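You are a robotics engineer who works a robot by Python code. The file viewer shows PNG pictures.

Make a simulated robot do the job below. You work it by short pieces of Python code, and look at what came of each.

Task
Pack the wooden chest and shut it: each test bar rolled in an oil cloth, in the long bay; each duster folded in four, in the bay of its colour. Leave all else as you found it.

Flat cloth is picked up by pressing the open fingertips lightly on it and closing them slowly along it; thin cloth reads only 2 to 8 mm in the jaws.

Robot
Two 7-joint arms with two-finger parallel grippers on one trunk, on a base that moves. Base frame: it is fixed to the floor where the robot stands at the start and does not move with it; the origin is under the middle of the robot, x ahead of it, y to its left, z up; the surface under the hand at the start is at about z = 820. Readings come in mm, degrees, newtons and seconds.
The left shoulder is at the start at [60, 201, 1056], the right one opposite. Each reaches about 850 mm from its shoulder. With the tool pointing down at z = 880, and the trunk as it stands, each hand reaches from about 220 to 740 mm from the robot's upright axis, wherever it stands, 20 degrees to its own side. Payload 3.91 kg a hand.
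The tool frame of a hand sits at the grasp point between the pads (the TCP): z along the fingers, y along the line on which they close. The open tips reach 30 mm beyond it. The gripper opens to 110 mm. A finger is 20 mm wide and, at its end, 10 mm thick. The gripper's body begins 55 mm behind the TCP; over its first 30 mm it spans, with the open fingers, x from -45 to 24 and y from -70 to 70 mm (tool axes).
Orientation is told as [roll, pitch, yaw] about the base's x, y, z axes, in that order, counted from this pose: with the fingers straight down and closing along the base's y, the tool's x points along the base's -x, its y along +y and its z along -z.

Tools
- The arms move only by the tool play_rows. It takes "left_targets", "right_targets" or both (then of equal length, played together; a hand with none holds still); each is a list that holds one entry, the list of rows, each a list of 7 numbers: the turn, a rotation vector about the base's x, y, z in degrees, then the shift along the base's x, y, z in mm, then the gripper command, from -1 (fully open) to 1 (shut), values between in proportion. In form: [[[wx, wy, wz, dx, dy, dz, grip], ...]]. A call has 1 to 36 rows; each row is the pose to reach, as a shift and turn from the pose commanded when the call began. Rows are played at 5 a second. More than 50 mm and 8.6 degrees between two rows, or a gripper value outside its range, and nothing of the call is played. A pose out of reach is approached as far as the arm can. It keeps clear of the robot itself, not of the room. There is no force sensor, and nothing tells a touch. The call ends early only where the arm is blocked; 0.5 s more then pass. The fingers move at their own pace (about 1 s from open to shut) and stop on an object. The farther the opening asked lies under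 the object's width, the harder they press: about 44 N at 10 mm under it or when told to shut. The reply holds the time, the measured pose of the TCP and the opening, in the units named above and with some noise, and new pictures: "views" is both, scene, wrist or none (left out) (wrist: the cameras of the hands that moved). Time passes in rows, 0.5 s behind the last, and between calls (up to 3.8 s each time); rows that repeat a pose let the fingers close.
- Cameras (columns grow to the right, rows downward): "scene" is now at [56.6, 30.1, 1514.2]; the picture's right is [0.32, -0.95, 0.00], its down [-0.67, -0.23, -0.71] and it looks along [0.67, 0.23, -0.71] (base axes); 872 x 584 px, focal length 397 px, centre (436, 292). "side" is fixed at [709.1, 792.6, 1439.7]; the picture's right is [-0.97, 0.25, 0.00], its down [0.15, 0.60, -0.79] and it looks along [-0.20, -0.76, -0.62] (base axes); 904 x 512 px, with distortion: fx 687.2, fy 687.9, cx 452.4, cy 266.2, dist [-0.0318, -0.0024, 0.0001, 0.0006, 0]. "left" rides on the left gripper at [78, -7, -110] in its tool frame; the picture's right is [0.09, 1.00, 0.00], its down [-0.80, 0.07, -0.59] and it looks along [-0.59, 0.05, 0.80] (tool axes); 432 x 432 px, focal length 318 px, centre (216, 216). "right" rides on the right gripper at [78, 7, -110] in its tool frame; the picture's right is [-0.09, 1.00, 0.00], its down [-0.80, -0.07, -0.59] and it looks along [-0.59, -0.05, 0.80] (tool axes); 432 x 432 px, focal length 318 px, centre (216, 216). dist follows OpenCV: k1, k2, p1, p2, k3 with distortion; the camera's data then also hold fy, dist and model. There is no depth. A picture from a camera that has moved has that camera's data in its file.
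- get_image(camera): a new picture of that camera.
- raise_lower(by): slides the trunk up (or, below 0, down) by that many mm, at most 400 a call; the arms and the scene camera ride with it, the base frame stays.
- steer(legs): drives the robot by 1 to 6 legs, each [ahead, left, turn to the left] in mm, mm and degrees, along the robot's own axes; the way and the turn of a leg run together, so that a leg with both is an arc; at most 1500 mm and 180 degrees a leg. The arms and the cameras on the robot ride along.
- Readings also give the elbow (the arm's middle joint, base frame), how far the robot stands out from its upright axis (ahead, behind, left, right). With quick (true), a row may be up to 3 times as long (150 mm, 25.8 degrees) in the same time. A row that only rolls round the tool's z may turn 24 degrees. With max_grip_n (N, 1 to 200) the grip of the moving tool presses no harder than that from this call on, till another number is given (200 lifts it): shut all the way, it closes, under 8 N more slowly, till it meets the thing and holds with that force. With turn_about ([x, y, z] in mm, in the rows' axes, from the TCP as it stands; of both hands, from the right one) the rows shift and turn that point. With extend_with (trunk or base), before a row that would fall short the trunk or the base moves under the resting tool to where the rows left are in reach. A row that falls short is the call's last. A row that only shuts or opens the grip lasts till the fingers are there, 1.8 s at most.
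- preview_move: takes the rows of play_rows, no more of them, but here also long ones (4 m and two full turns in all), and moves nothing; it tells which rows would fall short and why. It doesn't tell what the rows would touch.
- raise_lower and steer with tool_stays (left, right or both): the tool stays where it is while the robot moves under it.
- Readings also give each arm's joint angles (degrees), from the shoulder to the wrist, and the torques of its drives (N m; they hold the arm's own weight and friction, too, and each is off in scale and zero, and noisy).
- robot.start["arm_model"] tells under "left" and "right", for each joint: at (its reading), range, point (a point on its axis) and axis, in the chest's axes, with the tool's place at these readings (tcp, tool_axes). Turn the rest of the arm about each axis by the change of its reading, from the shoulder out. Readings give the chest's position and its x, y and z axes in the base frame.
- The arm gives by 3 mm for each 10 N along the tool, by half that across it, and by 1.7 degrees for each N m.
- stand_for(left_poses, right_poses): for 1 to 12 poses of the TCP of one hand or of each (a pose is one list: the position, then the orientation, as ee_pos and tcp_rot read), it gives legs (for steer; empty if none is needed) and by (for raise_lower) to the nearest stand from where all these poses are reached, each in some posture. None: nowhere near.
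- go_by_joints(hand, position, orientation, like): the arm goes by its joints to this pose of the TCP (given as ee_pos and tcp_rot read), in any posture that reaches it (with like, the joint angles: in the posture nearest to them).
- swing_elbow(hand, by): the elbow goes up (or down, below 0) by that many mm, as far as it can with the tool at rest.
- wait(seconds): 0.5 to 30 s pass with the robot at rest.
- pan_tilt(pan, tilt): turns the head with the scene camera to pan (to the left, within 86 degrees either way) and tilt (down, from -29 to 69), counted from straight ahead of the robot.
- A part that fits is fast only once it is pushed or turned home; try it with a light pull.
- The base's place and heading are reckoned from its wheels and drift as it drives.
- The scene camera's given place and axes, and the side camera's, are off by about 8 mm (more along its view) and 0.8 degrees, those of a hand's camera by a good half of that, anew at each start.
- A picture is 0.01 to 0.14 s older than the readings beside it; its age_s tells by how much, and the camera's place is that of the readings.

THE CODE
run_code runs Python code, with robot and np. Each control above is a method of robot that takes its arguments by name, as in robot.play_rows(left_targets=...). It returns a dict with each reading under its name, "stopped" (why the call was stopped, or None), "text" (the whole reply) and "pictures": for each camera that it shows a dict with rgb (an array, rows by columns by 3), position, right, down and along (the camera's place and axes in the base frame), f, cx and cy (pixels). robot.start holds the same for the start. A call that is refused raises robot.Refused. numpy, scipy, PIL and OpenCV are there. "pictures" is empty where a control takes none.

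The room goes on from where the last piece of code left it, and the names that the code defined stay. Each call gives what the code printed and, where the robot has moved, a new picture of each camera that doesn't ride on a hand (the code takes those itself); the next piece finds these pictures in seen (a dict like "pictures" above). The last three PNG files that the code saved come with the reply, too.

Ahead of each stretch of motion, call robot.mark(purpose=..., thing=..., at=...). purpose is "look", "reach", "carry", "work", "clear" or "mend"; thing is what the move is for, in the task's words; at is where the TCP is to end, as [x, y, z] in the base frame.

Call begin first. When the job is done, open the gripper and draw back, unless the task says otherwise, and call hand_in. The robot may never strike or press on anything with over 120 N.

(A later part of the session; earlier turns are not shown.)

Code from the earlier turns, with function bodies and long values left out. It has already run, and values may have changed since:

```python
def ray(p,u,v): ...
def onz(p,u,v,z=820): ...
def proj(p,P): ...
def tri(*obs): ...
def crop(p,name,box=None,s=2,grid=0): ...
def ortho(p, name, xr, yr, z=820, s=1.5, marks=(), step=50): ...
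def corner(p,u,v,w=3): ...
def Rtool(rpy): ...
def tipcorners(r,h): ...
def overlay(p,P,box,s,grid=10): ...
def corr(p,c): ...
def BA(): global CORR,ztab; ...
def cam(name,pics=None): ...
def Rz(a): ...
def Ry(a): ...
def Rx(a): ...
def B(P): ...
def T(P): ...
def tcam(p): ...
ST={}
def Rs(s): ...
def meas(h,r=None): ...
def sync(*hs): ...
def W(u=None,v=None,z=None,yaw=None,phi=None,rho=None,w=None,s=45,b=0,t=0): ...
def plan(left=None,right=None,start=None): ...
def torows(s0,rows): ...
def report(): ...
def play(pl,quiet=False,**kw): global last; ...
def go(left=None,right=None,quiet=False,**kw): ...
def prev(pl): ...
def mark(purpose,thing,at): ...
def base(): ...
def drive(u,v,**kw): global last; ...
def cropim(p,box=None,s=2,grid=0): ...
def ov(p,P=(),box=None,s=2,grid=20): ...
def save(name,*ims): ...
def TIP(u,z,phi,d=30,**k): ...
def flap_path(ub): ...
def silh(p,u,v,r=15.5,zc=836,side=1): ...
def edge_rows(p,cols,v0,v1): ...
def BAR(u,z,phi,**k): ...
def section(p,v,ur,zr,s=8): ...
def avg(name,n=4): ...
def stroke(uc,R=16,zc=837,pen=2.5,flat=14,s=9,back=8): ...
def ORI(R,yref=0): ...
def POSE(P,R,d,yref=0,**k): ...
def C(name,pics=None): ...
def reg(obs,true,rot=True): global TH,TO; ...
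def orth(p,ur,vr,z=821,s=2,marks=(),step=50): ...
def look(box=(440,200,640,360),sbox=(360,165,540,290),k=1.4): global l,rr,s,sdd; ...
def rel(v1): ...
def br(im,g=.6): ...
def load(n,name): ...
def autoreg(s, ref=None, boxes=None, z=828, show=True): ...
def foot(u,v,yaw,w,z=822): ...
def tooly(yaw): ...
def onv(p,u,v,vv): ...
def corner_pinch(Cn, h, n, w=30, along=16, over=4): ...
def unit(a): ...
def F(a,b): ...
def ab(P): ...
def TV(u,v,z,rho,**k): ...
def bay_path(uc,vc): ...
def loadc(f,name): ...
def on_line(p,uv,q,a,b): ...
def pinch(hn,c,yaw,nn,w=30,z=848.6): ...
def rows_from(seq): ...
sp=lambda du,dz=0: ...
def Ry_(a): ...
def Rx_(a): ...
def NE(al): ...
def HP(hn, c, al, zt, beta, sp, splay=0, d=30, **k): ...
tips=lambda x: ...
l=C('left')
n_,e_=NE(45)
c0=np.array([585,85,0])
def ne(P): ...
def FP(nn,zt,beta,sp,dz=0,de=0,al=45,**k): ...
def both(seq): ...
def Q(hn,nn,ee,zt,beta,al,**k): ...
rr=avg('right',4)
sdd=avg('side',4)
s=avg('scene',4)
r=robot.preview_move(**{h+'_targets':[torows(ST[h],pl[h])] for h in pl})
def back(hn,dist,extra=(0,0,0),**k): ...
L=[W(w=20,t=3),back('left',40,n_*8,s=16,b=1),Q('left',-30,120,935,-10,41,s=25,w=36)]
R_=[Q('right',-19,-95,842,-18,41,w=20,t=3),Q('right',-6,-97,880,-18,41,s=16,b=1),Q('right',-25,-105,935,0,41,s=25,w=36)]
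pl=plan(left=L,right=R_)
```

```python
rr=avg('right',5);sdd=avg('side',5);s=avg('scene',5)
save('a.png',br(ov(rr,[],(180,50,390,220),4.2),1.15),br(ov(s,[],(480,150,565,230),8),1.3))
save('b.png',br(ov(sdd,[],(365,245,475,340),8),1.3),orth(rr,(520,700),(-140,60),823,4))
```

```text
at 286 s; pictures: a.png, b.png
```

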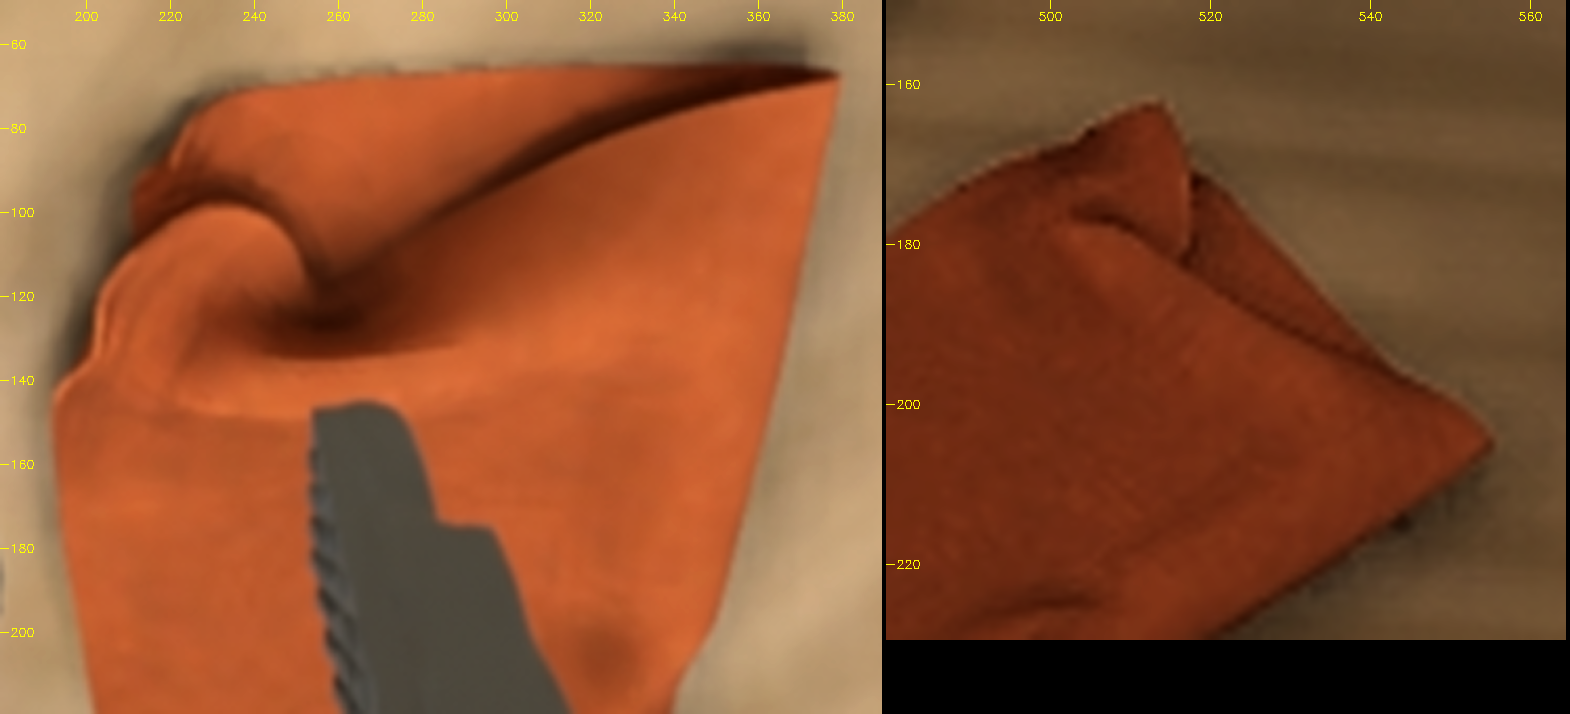

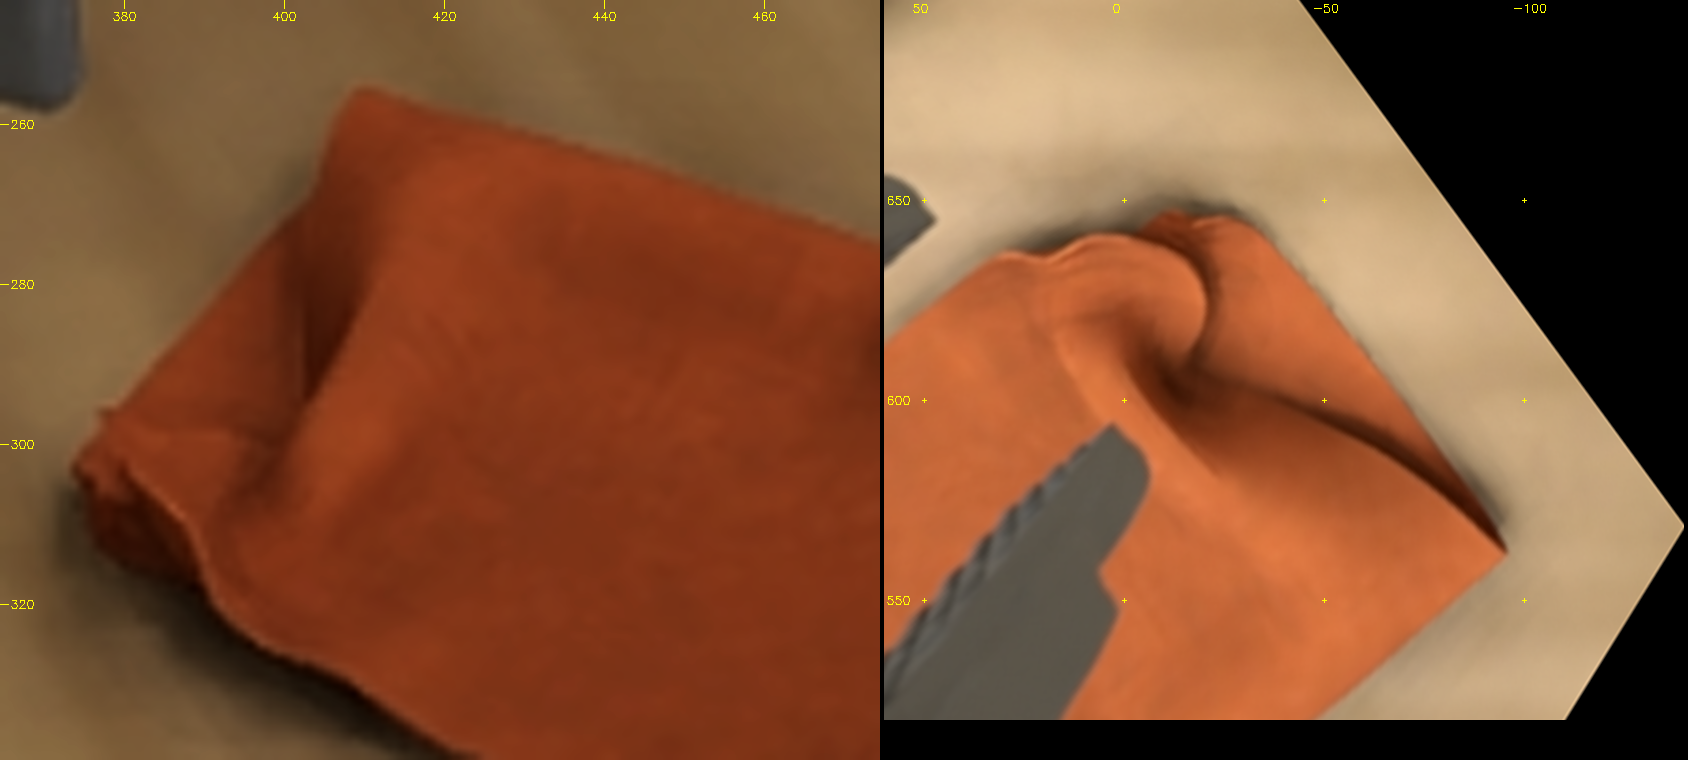

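```python
l=avg('left',4)
X,res=tri((s,514,162),(sdd,377,296),(rr,235,99)); print('top right corner',ne(X),res)
A1=np.mean([onz(l,296.5,68,823),onz(sdd,562,380,823),onz(s,404.5,229,823)],0)
print([ne(x) for x in [onz(l,296.5,68,823),onz(sdd,562,380,823),onz(s,404.5,229,823)]])
for obs in [[(l,108,46),(sdd,592.5,307.5),(s,447.5,278.5)],[(rr,379.5,67),(sdd,409,255.5),(s,555.5,205)]]:
    X,res=tri(*obs); print(ne(X),res,[ne(onz(*o,824)) for o in obs])
for px in [(240,70.5),(290,66.5),(340,65)]: print('lower side hem',ne(onz(rr,*px,821)))
for px in [(192,150),(200,215),(211,97)]: print('long hem r',ne(onz(rr,*px,823)))
save('a.png',orth(s,(360,700),(-130,220),823,2.4),orth(sdd,(360,700),(-130,220),823,2.4))
```

```text
top right corner [ -31. -110.  849.] [8.5, 2.3, 9.7]
[array([  8., 150., 823.]), array([  7., 149., 823.]), array([  7., 151., 823.])]
[-127.  158.  828.] [1.1, 0.7, 0.6] [array([-128.,  157.,  824.]), array([-133.,  157.,  824.]), array([-126.,  156.,  824.])]
[-142. -113.  831.] [1.1, 1.3, 0.8] [array([-144., -112.,  824.]), array([-152., -118.,  824.]), array([-140., -118.,  824.])]
lower side hem [ -46. -124.  821.]
lower side hem [ -82. -121.  821.]
lower side hem [-117. -117.  821.]
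long hem r [ -0. -70. 823.]
long hem r [  5.  -3. 823.]
long hem r [ -23. -109.  823.]
at 286 s; pictures: a.png
```

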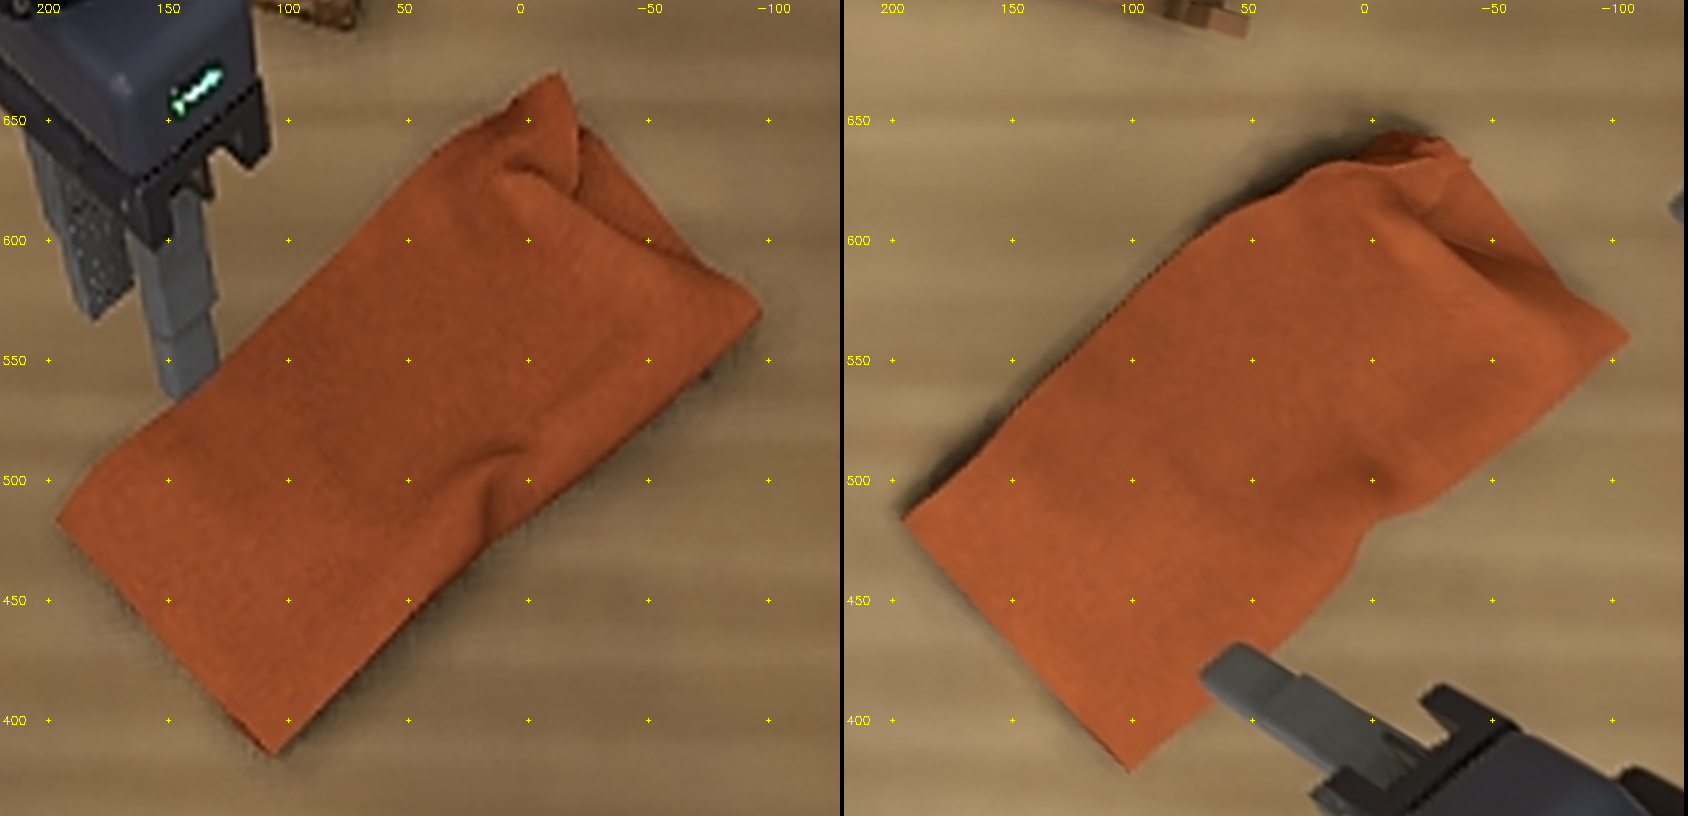

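```python
Pn=c0+(-134.5)*n_+22.5*e_; Pf=c0+(-3)*n_+12.3*e_
dirn=unit(Pf-Pn); al2=np.degrees(np.arctan2(dirn[1],dirn[0]))-90; print(al2,np.linalg.norm(Pf-Pn))
cm=Pn+dirn*63
def RP(zt,sp=102,splay=0,c=None,al=None,beta=0,**k):
    c=cm if c is None else c; al=al2 if al is None else al
    return (HP('left',c,al,zt,beta,sp,splay,**k),HP('right',c,al,zt,beta,sp,splay,**k))
for sp,splay in [(102,0),(102,4),(102,8),(112,0)]:
    print(sp,splay); pl=both([RP(900,sp+60,splay,w=42,b=1),RP(850,sp,splay),RP(820,sp,splay)]); prev(pl)
print(pl['left'][-1],pl['right'][-1])
```

```text
-49.4353543919606 131.89499611433328
102 0
every row is in reach
102 4
every row is in reach
102 8
every row is in reach
112 0
every row is in reach
[ 564.4   83.2  850.  -139.4    0.    -0.    42. ] [479.3  10.4 850.   40.6   0.   -0.   42. ]
at 286 s; pictures: scene, side
```

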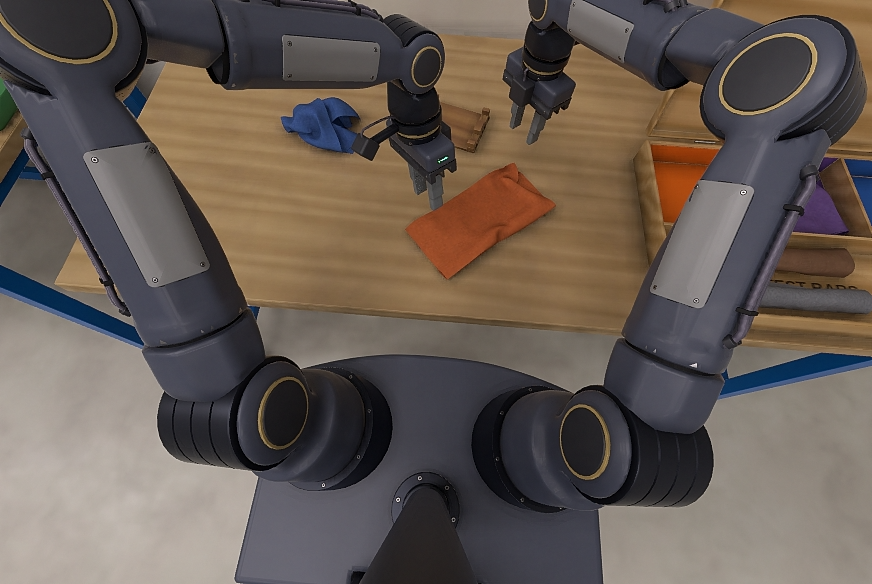

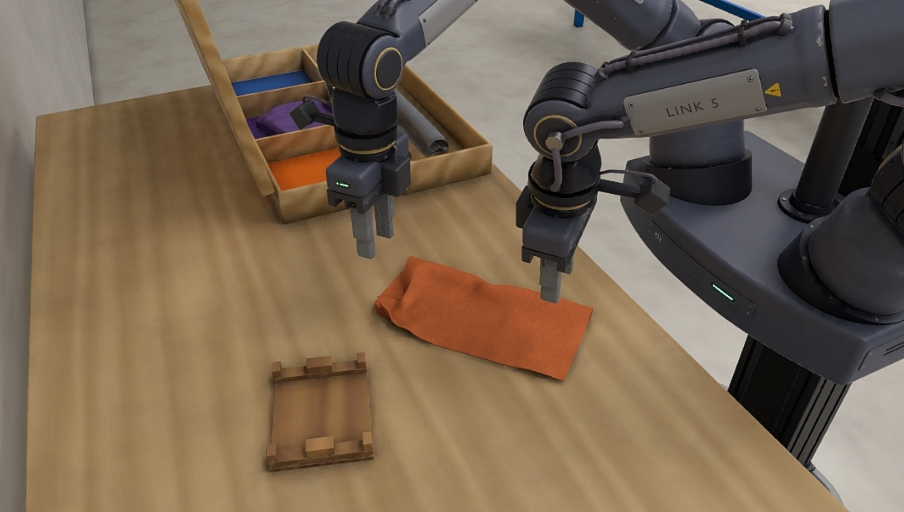

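```python
cs=(ST['left'][:3]+ST['right'][:3])/2
seq=[RP(925,200,2,c=cs*.7+cm*.3,al=11,w=42,s=40,b=1),RP(905,160,4,c=cs*.35+cm*.65,al=-19,s=40,b=1),RP(868,112,4,al=-46,s=35,b=1),RP(842,104,4,s=20,b=.8),RP(826,104,4,s=12),RP(820.2,104,4,t=2)]
pl=both(seq); prev(pl)
mark('reach','orange duster',pl['left'][-1]); play(pl)
look(box=(360,200,620,400),sbox=(390,140,570,290))
```

```text
every row is in reach
t 290.1 rows 16
left cmd [ 562.9   82.   850.1 -139.4    3.    -2.6   42. ] meas [ 563.2   81.6  853.7 -139.7    2.9   -2.3   41.4] q [-2.6, 69.6, 38.9, 74.7, -57.1, 68.4, -82.4]
right cmd [480.8  11.6 850.1  40.6  -3.    2.6  42. ] meas [480.8  11.9 851.8  40.5  -3.    2.5  41.6] q [-16.1, 42.9, -3.3, 109.9, -30.1, 32.1, -0.7]
at 290 s; pictures: scene, side, a.png, b.png
```

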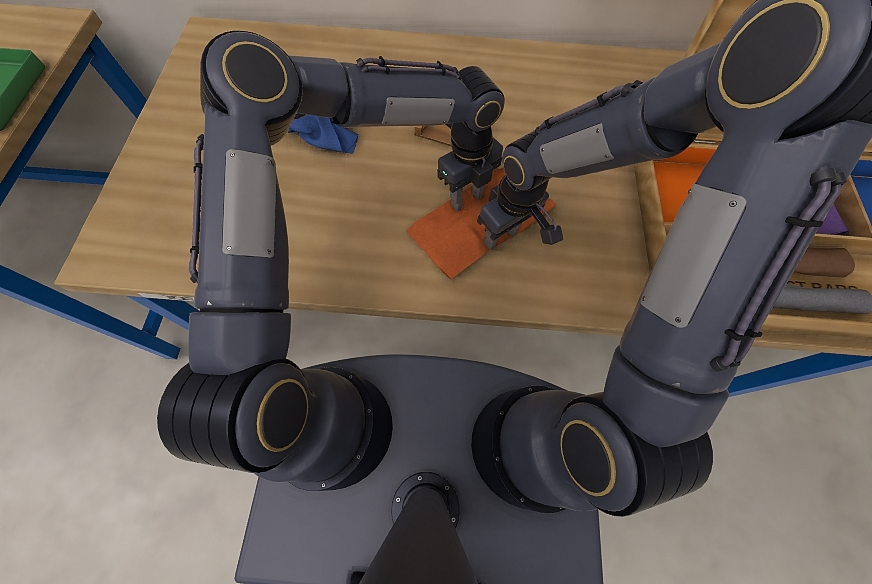

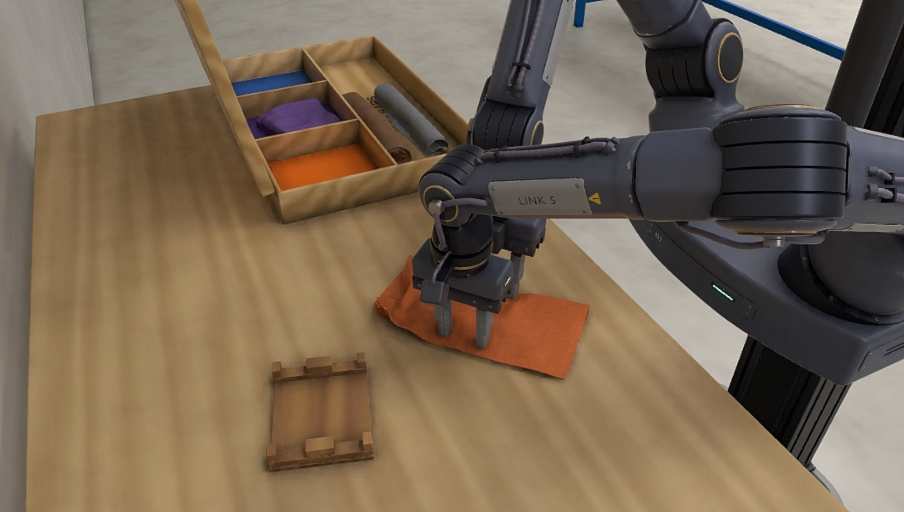

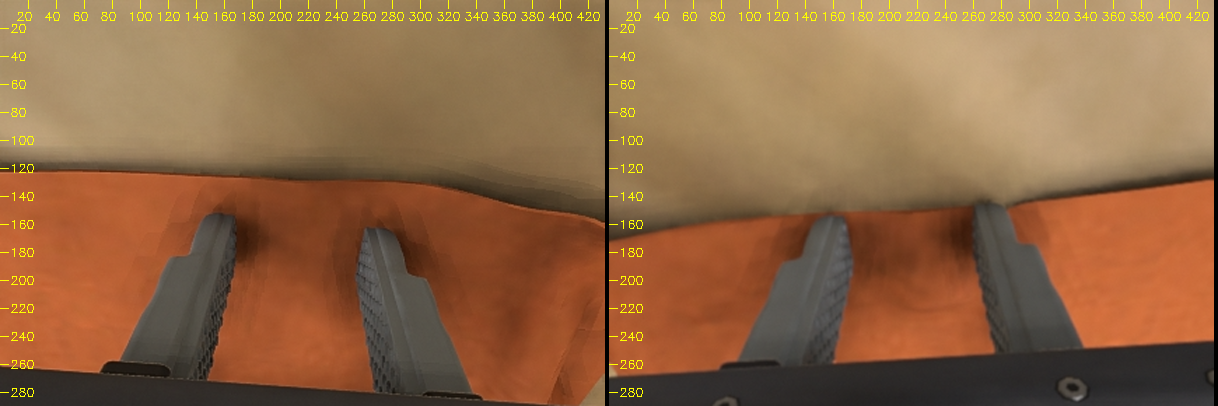

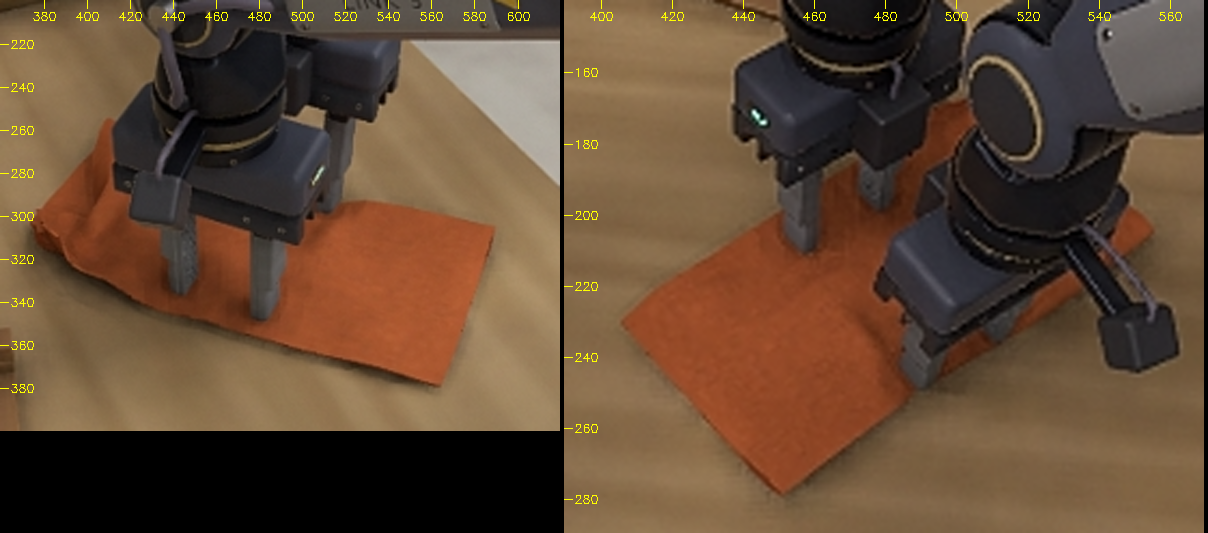

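```python
mark('work','orange duster',ST['left'])
go(left=[W(w=0,t=7),W(t=2)],right=[W(w=0,t=7),W(t=2)])
look(box=(360,200,620,400),sbox=(390,140,570,290))
```

```text
t 304.3 rows 9
left cmd [ 562.9   82.   850.1 -139.4    3.    -2.6    0. ] meas [ 563.6   81.4  852.4 -139.3    2.8   -2.4    2.7] q [-2.7, 69.5, 38.8, 74.8, -57.0, 68.2, -82.2]
right cmd [480.8  11.6 850.1  40.6  -3.    2.6   0. ] meas [481.4  12.  851.8  40.5  -3.3   2.4   2.3] q [-16.6, 42.9, -3.7, 110.1, -30.4, 31.6, -0.1]
at 304 s; pictures: scene, side, a.png, b.png
```

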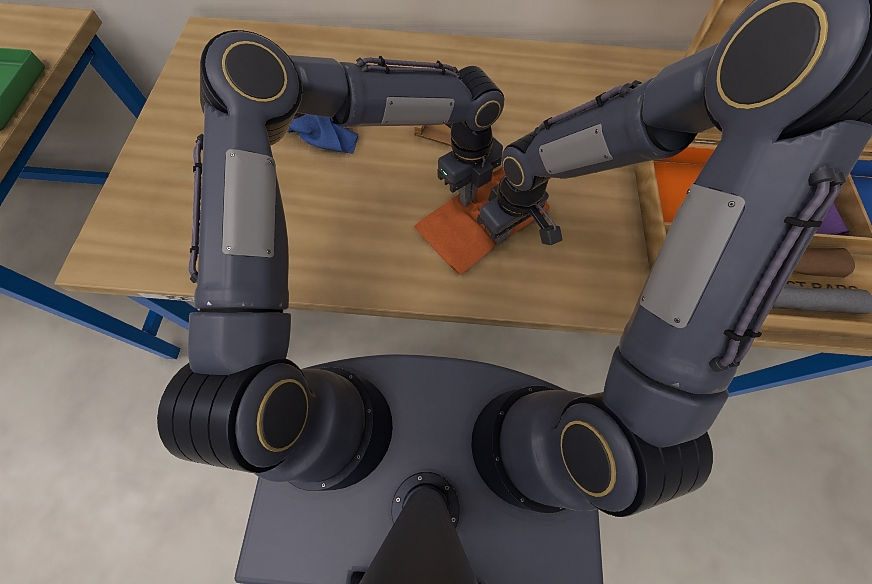

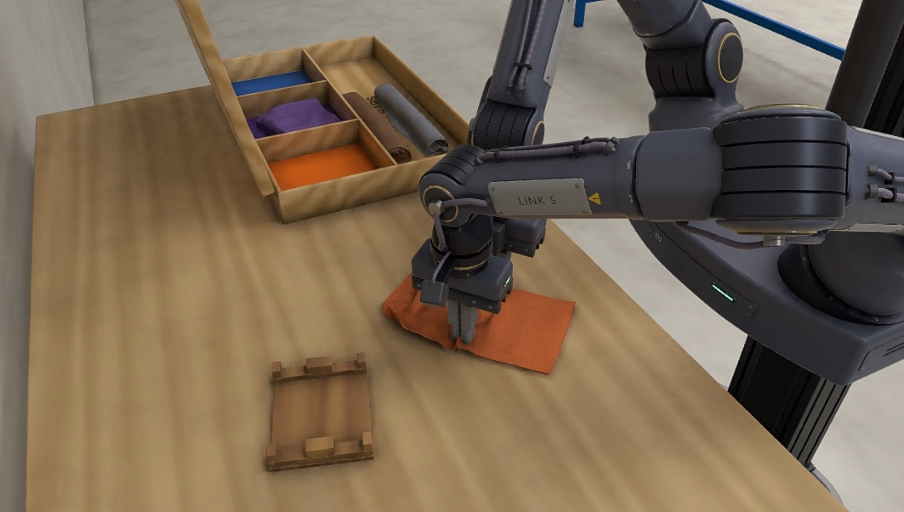

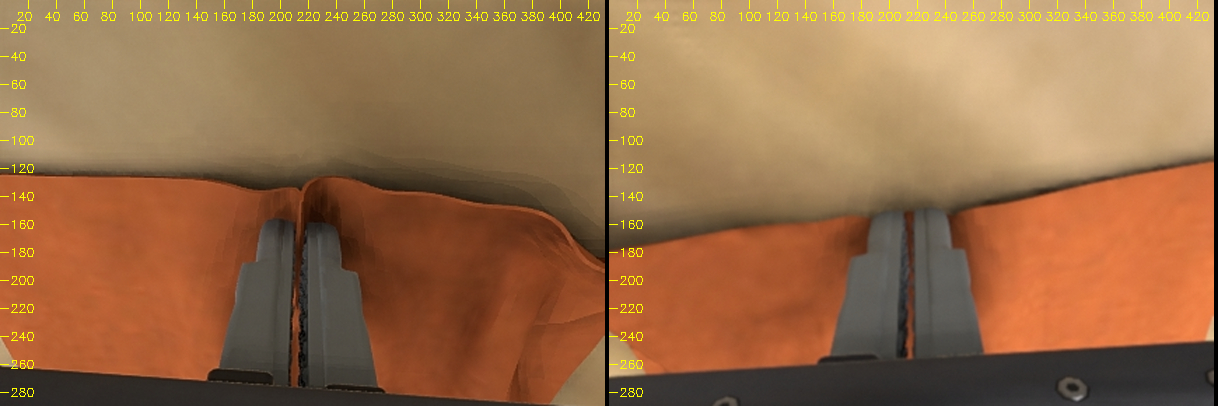

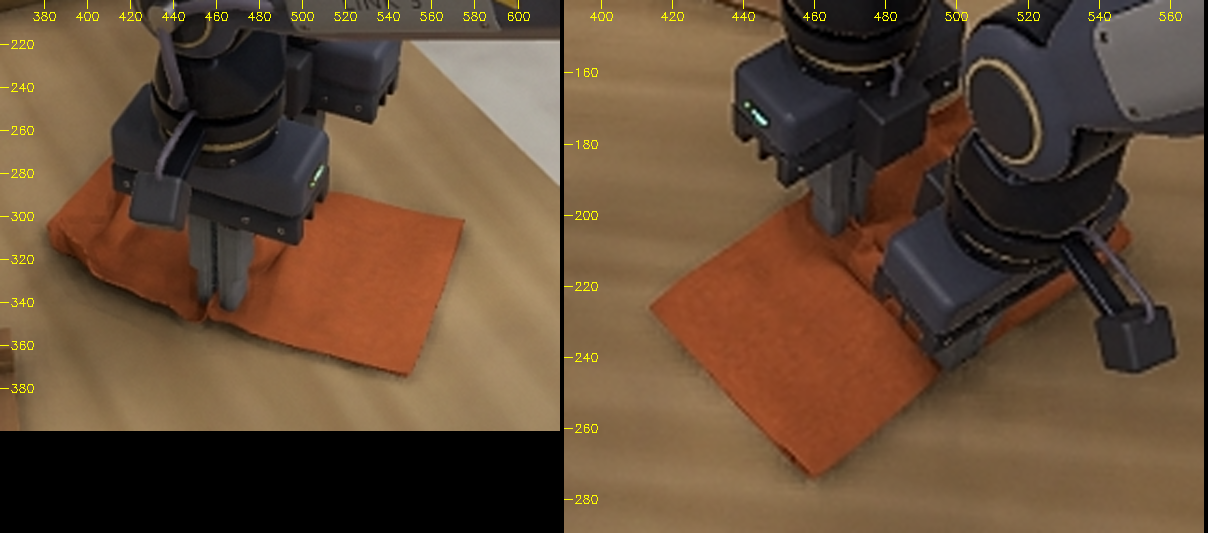

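```python
seq=[RP(900,104,4,s=18,b=1),RP(975,104,4,al=-42,s=22,b=1),RP(1010,104,4,c=(540,30),al=0,s=25)]
pl=both(seq); prev(pl)
mark('carry','orange duster',pl['left'][-1]); play(pl)
look(box=(360,130,620,330),sbox=(410,90,590,240))
```

```text
every row is in reach
t 307.5 rows 13
left cmd [ 540.    84.1 1039.9  -90.     0.    -4.     0. ] meas [ 539.7   84.8 1039.4  -90.3    0.    -3.8    2.7] q [-9.8, 48.3, 38.9, 74.6, -40.9, 80.2, -37.0]
right cmd [ 540.   -24.1 1039.9   90.     0.     4.     0. ] meas [ 539.1  -25.  1040.    89.8   -0.2    4.     2.2] q [-4.2, 29.5, 15.1, 86.8, -24.1, 71.0, -62.7]
at 308 s; pictures: scene, side, a.png, b.png
```

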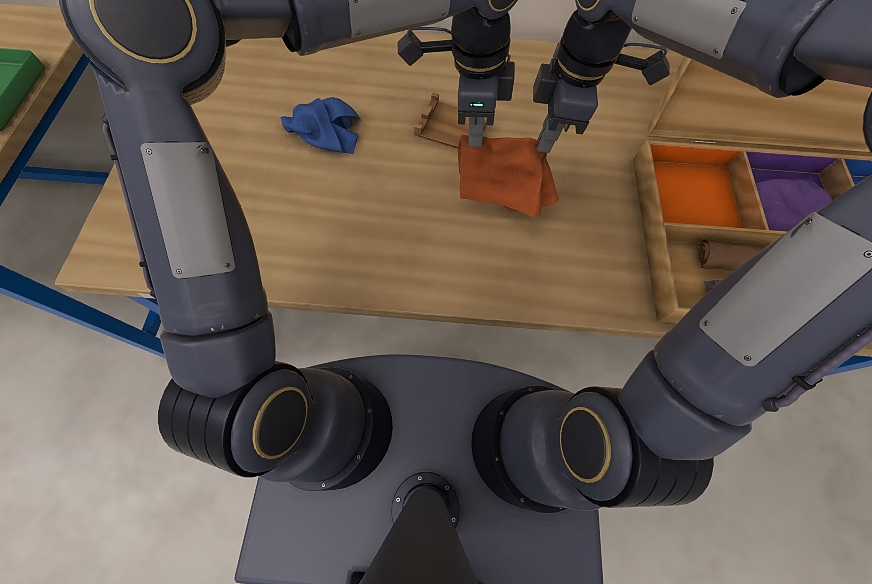

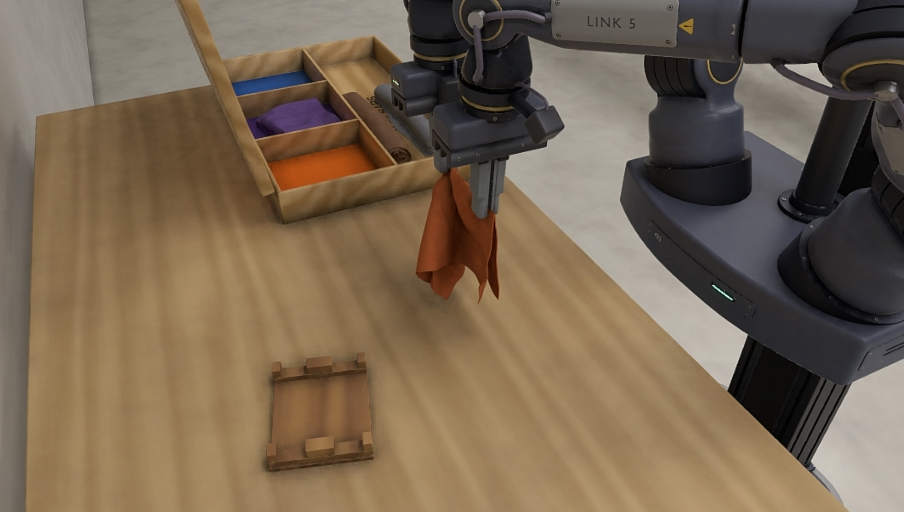

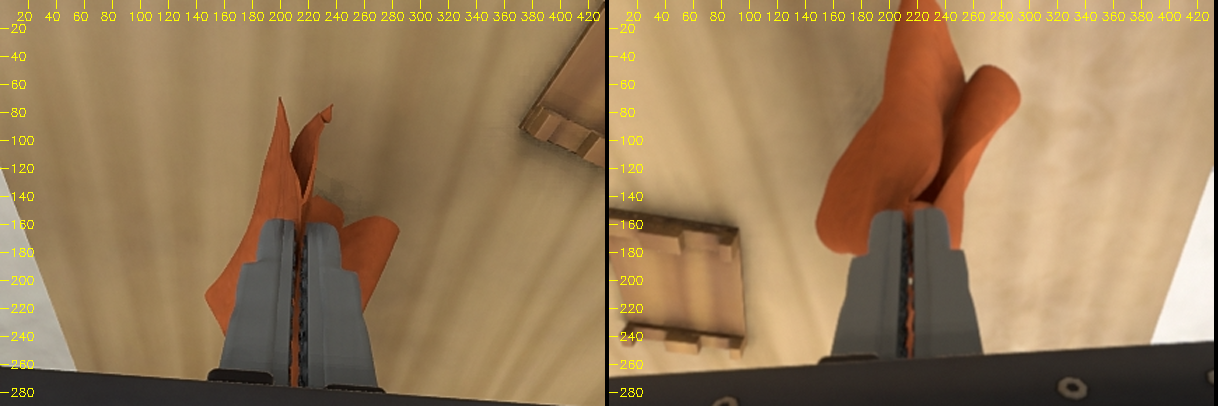

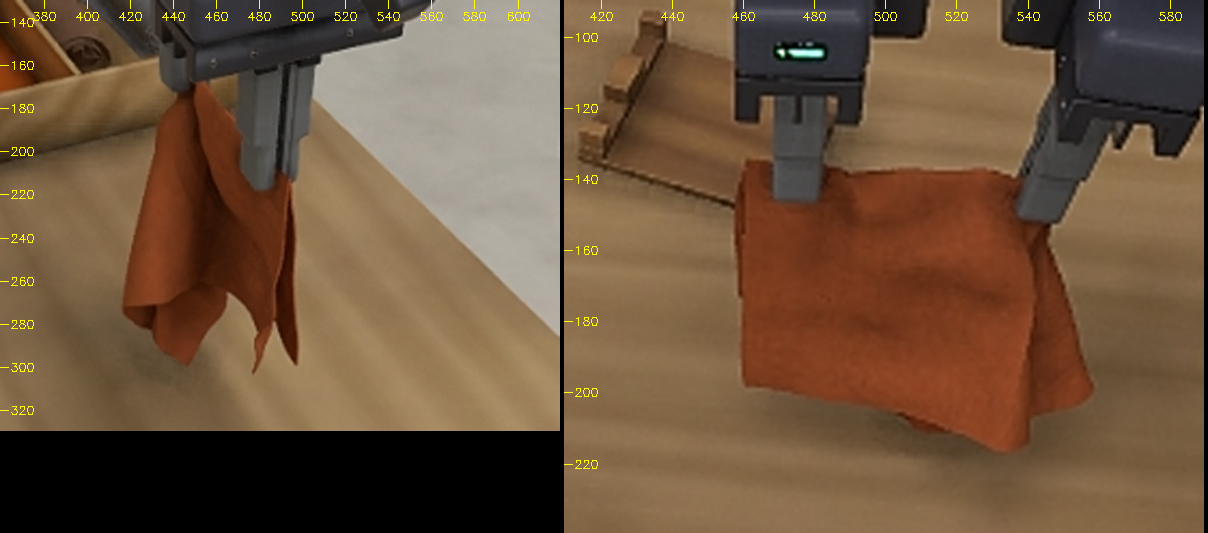

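```python
L=[W(520,105,1150,-90,0,-4,s=30,b=.5),W(z=1165,t=3,b=.5),W(510,125,1175,-60,0,-4,s=30,b=1),W(490,140,1180,20,0,-10,s=30,b=1),W(480,140,1175,90,0,-40,s=30)]
R_=[W(520,-3,1150,90,0,4,s=30,b=.5),W(v=-8,z=1160,w=30,t=3,b=.5),W(510,-80,1170,90,0,12,w=50,s=30,b=1),W(490,-150,1150,90,0,32,w=80,s=30,b=1),W(480,-140,1130,90,0,45,w=90,s=30)]
pl=plan(left=L,right=R_); prev(pl); print(len(pl['left']))
print([ (j['range']) for j in robot.start['arm_model']['left']['joints']] if 'joints' in robot.start['arm_model']['left'] else robot.start['arm_model']['left'])
```

```text
every row is in reach
30
{'at': [15.39, 11.74, -2.72, 87.78, -19.16, 74.86, -13.88], 'range': [[-129.0, 129.0], [-84.0, 118.0], [-147.0, 147.0], [2.0, 152.0], [-164.0, 164.0], [-115.0, 115.0], [-172.0, 172.0]], 'point': [[58.5, 145.5, -150.7], [58.3, 200.5, 0.5], [78.0, 239.6, 91.9], [124.1, 330.9, 305.3], [217.7, 354.0, 279.5], [416.6, 403.2, 224.6], [416.8, 403.3, 154.6]], 'axis': [[-0.0016, 0.3421, 0.9397], [-0.2648, 0.906, -0.3303], [-0.1947, -0.3857, -0.9019], [-0.3092, 0.8967, -0.3167], [-0.9377, -0.2319, 0.2588], [-0.24, 0.9708, 0.0003], [-0.0023, -0.0008, 1.0]], 'slides': [False, False, False, False, False, False, False], 'tcp': [417.1, 403.4, 19.6], 'tool_axes': [[-1.0, -0.0001, -0.0023], [-0.0001, 1.0, 0.0009], [0.0023, 0.0008, -1.0]]}
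at 309 s; pictures: scene, side
```

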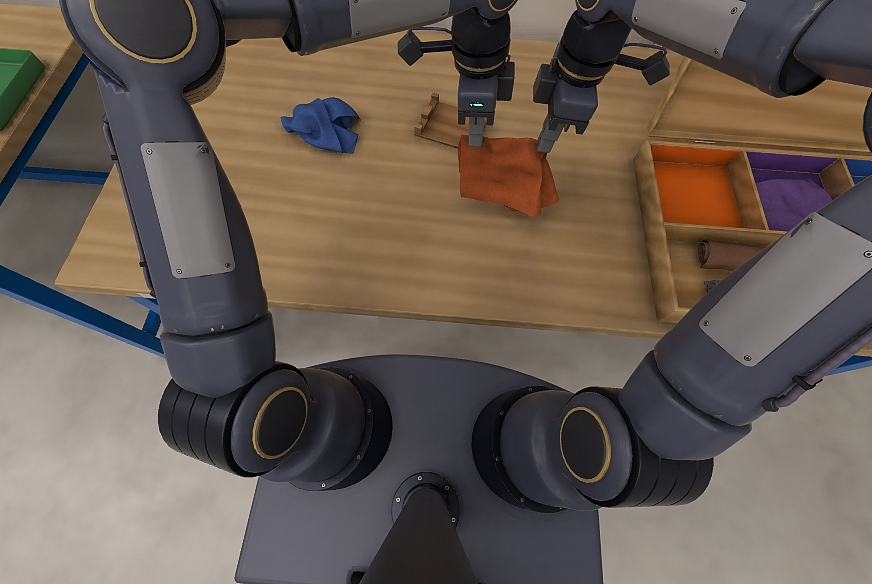

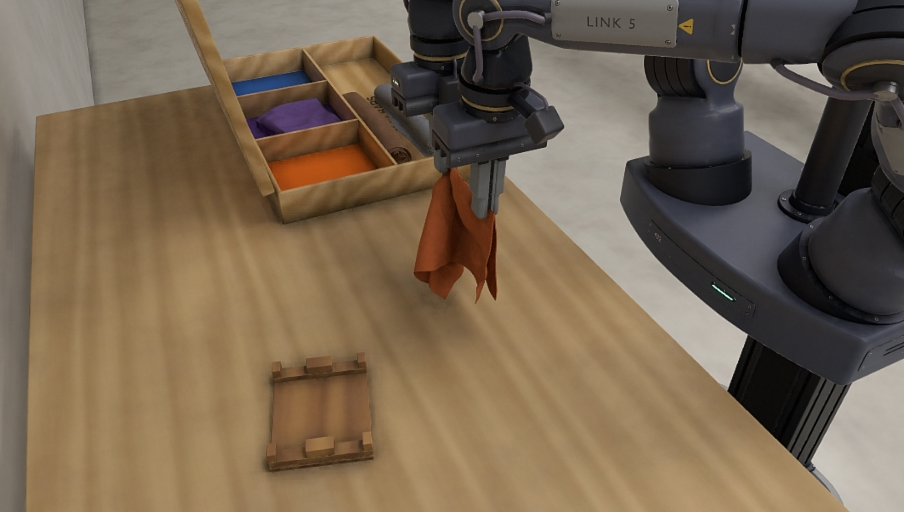

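```python
mark('mend','orange duster',pl['left'][-1]); play(pl)
look(box=(400,20,680,340),sbox=(360,20,620,260))
```

```text
t 316.5 rows 30
left cmd [ 480.  140. 1175.   90.    0.  -40.    0.] meas [ 478.8  140.4 1172.8   89.8    0.1  -39.8    2.7] q [-7.1, 16.8, 16.1, 88.3, 14.8, 68.9, 107.1]
right cmd [ 480. -140. 1130.   90.    0.   45.   90.] meas [ 481.  -141.6 1130.8   89.9    0.1   44.9   89.3] q [26.1, 13.6, 12.5, 86.5, 21.3, 86.5, -105.9]
at 317 s; pictures: scene, side, a.png, b.png
```

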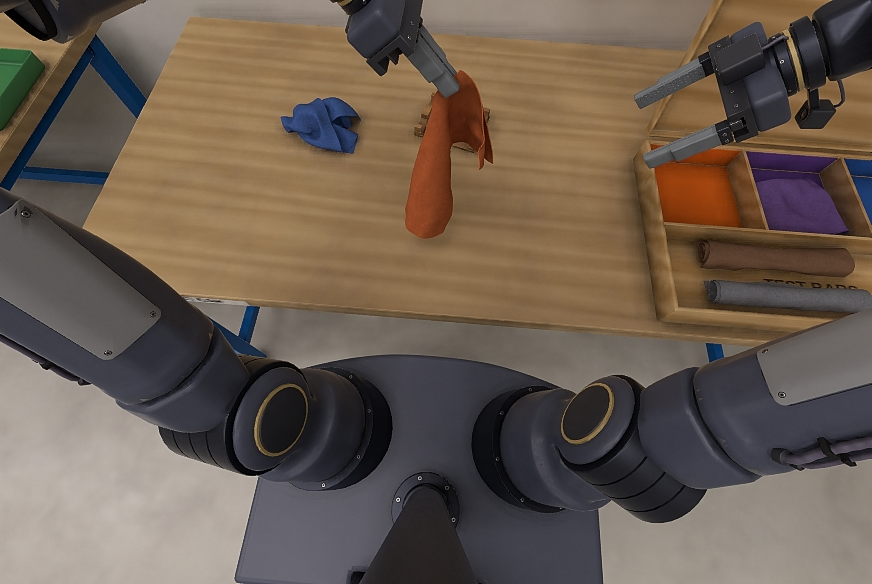

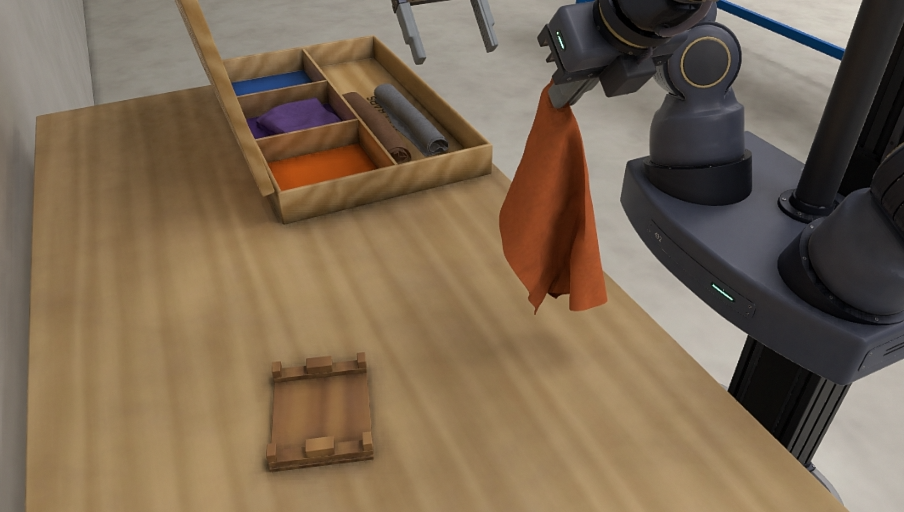

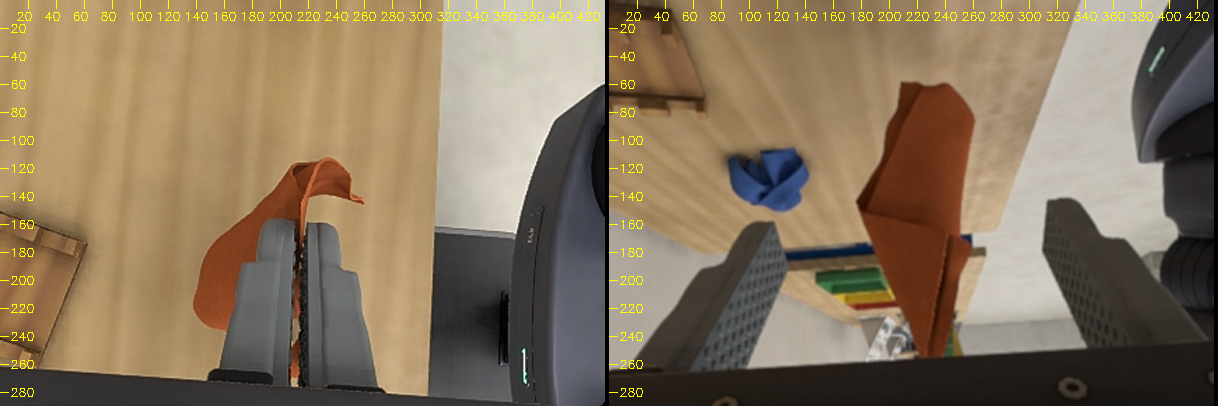

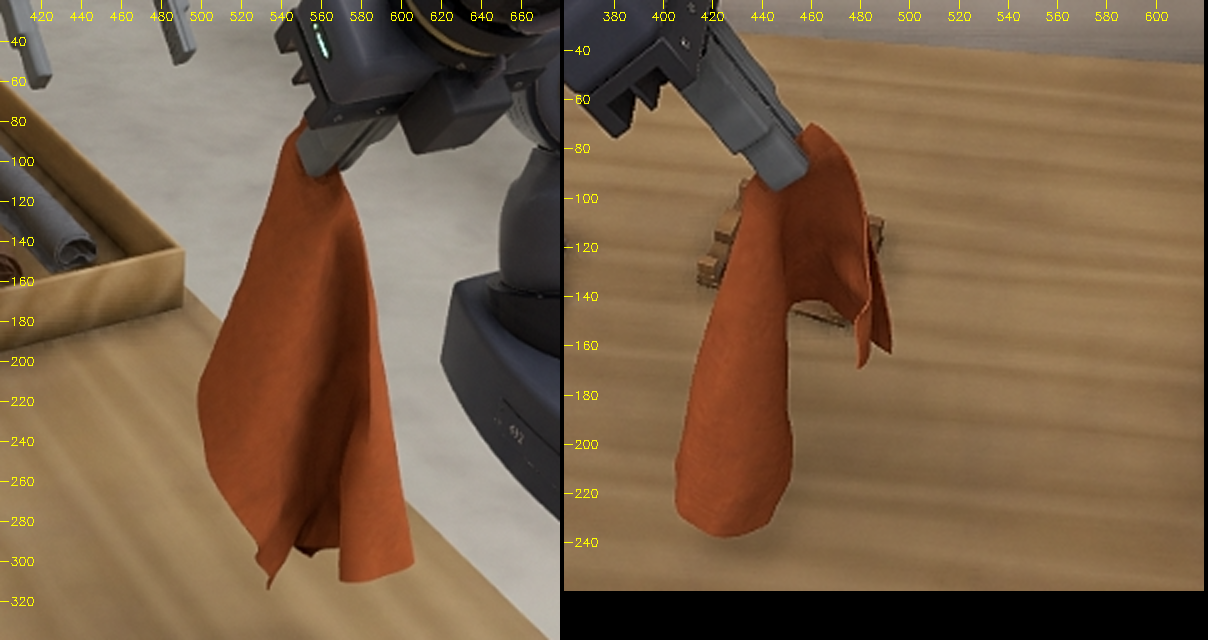

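```python
s=C('scene');rr=C('right');l=C('left');sdd=C('side')
save('a.png',br(ov(rr,[],(160,120,280,270),5.5),1.3),br(ov(s,[],(435,60,510,185),7),1.3))
save('b.png',br(ov(l,[],(180,95,280,175),8),1.2))
```

```text
at 318 s; pictures: a.png, b.png
```

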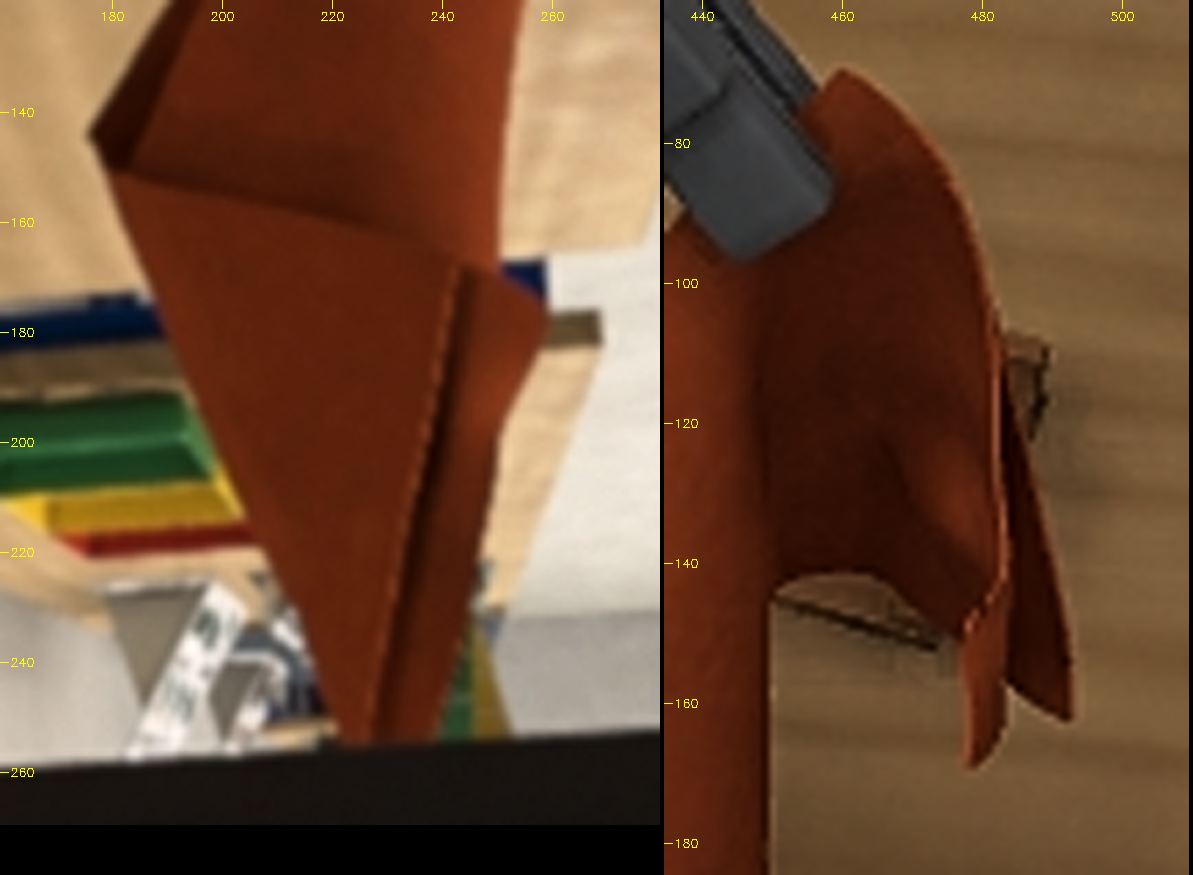

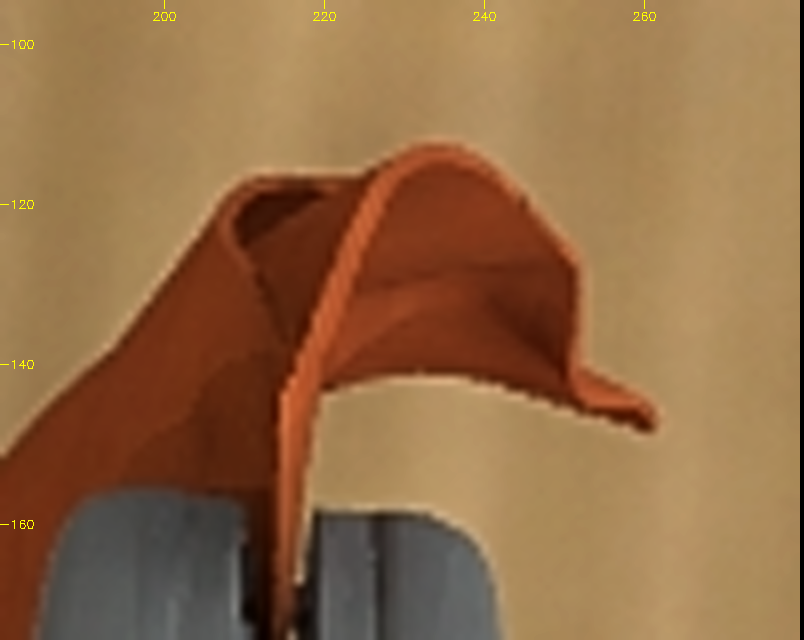

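```python
def on_curve(p,px,q,curve,rng=(60,900)):
    # point on ray (p,px) whose picture in q lies on the polyline curve
    o,d_=ray(p,*px); ts=np.arange(*rng,1.); pts=o+np.outer(ts,d_); pp=proj(q,pts)
    cv=np.array(curve,float); cc=np.concatenate([np.linspace(a,b,40) for a,b in zip(cv[:-1],cv[1:])])
    dist=np.linalg.norm(pp[:,None]-cc[None],axis=2).min(1); k=dist.argmin(); return pts[k].round(0),round(dist[k],1)
print('inner corner',tri((s,478.5,169),(rr,259.5,177),(l,261,148)))
print('outer corner',tri((s,492.5,162.5),(rr,242.5,168)))
print('K1',tri((s,460,69.5),(l,215.5,165)))
outer=[(242.5,168),(238,195),(232,225),(227,255)]; inner=[(259.5,177),(251,196),(246,225),(239,254)]
for px in [(490,145),(486,125),(482,105)]: print('outer hem',on_curve(s,px,rr,outer))
for px in [(478,150),(483,135),(482,110)]: print('inner hem',on_curve(s,px,rr,inner))
low=[(242.5,168),(220,160),(200,156),(180,151),(176,144)]
for px in [(484,157)]: print('outer side hem',on_curve(s,px,rr,low))
for px in [(476,151),(468,144),(460,141),(451,145)]: print('inner side hem',on_curve(s,px,l,[(261,148),(250,144),(235,141),(220,143)]))
print(on_curve(rr,(180,151),l,[(225,116),(210,117),(207,122),(195,138),(180,152)]))
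```

```text
inner corner (array([ 438.6,   79.4, 1060.3]), [0.5, 0.6, 0.8])
outer corner (array([ 456.9,   59.9, 1054.6]), [0.0, 0.0])
K1 (array([ 478.4,  118. , 1172. ]), [3.4, 3.4])
outer hem (array([ 463.,   67., 1080.]), np.float64(0.4))
outer hem (array([ 471.,   76., 1105.]), np.float64(0.4))
outer hem (array([ 477.,   85., 1130.]), np.float64(0.4))
inner hem (array([ 450.,   83., 1083.]), np.float64(0.4))
inner hem (array([ 455.,   79., 1104.]), np.float64(0.4))
inner hem (array([ 464.,   85., 1134.]), np.float64(0.3))
outer side hem (array([ 477.,   71., 1042.]), np.float64(0.1))
inner side hem (array([ 448.,   85., 1083.]), np.float64(0.2))
inner side hem (array([ 445.,   97., 1097.]), np.float64(9.2))
inner side hem (array([ 444.,  107., 1102.]), np.float64(23.6))
inner side hem (array([ 442.,  118., 1096.]), np.float64(41.8))
(array([ 525.,   77., 1024.]), np.float64(24.2))
at 318 s; pictures: none, as the robot has not moved
```

```python
def air_R(a,f):
    # a: along the hem away from the corner, f: into the cloth
    f=unit(np.array(f,float)); x=-np.array(a,float); x=unit(x-f*(x@f)); return np.stack([x,np.cross(f,x),f],1)
Xc=np.array([448,69.5,1057.5]); a_=unit(np.array([.28,.19,.94])); f_=unit(np.array([.667,.667,-.334]))
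Rg=air_R(a_,f_); tip=Xc+18*a_+23*f_
print(ORI(Rg,90))
pl=plan(right=[POSE(tip-70*f_,Rg,30,90,w=70,s=40,b=1),POSE(tip,Rg,30,90,s=18)]); prev(pl); print(pl['right'].round(0))
```

```text
{'yaw': np.float64(67.88992991136149), 'phi': np.float64(-41.80177431929854), 'rho': np.float64(63.40059883931977)}
every row is in reach
[[ 469. -117. 1126.   87.   -6.   48.   87.]
 [ 457.  -93. 1121.   84.  -12.   50.   84.]
 [ 446.  -70. 1117.   80.  -18.   53.   81.]
 [ 434.  -46. 1113.   77.  -24.   56.   78.]
 [ 423.  -23. 1108.   74.  -30.   58.   75.]
 [ 416.   -1. 1104.   71.  -35.   61.   73.]
 [ 413.   17. 1099.   69.  -39.   62.   71.]
 [ 417.   33. 1094.   68.  -41.   63.   70.]
 [ 426.   46. 1088.   68.  -42.   63.   70.]
 [ 437.   57. 1082.   68.  -42.   63.   70.]
 [ 448.   68. 1077.   68.  -42.   63.   70.]]
at 318 s; pictures: scene, side
```

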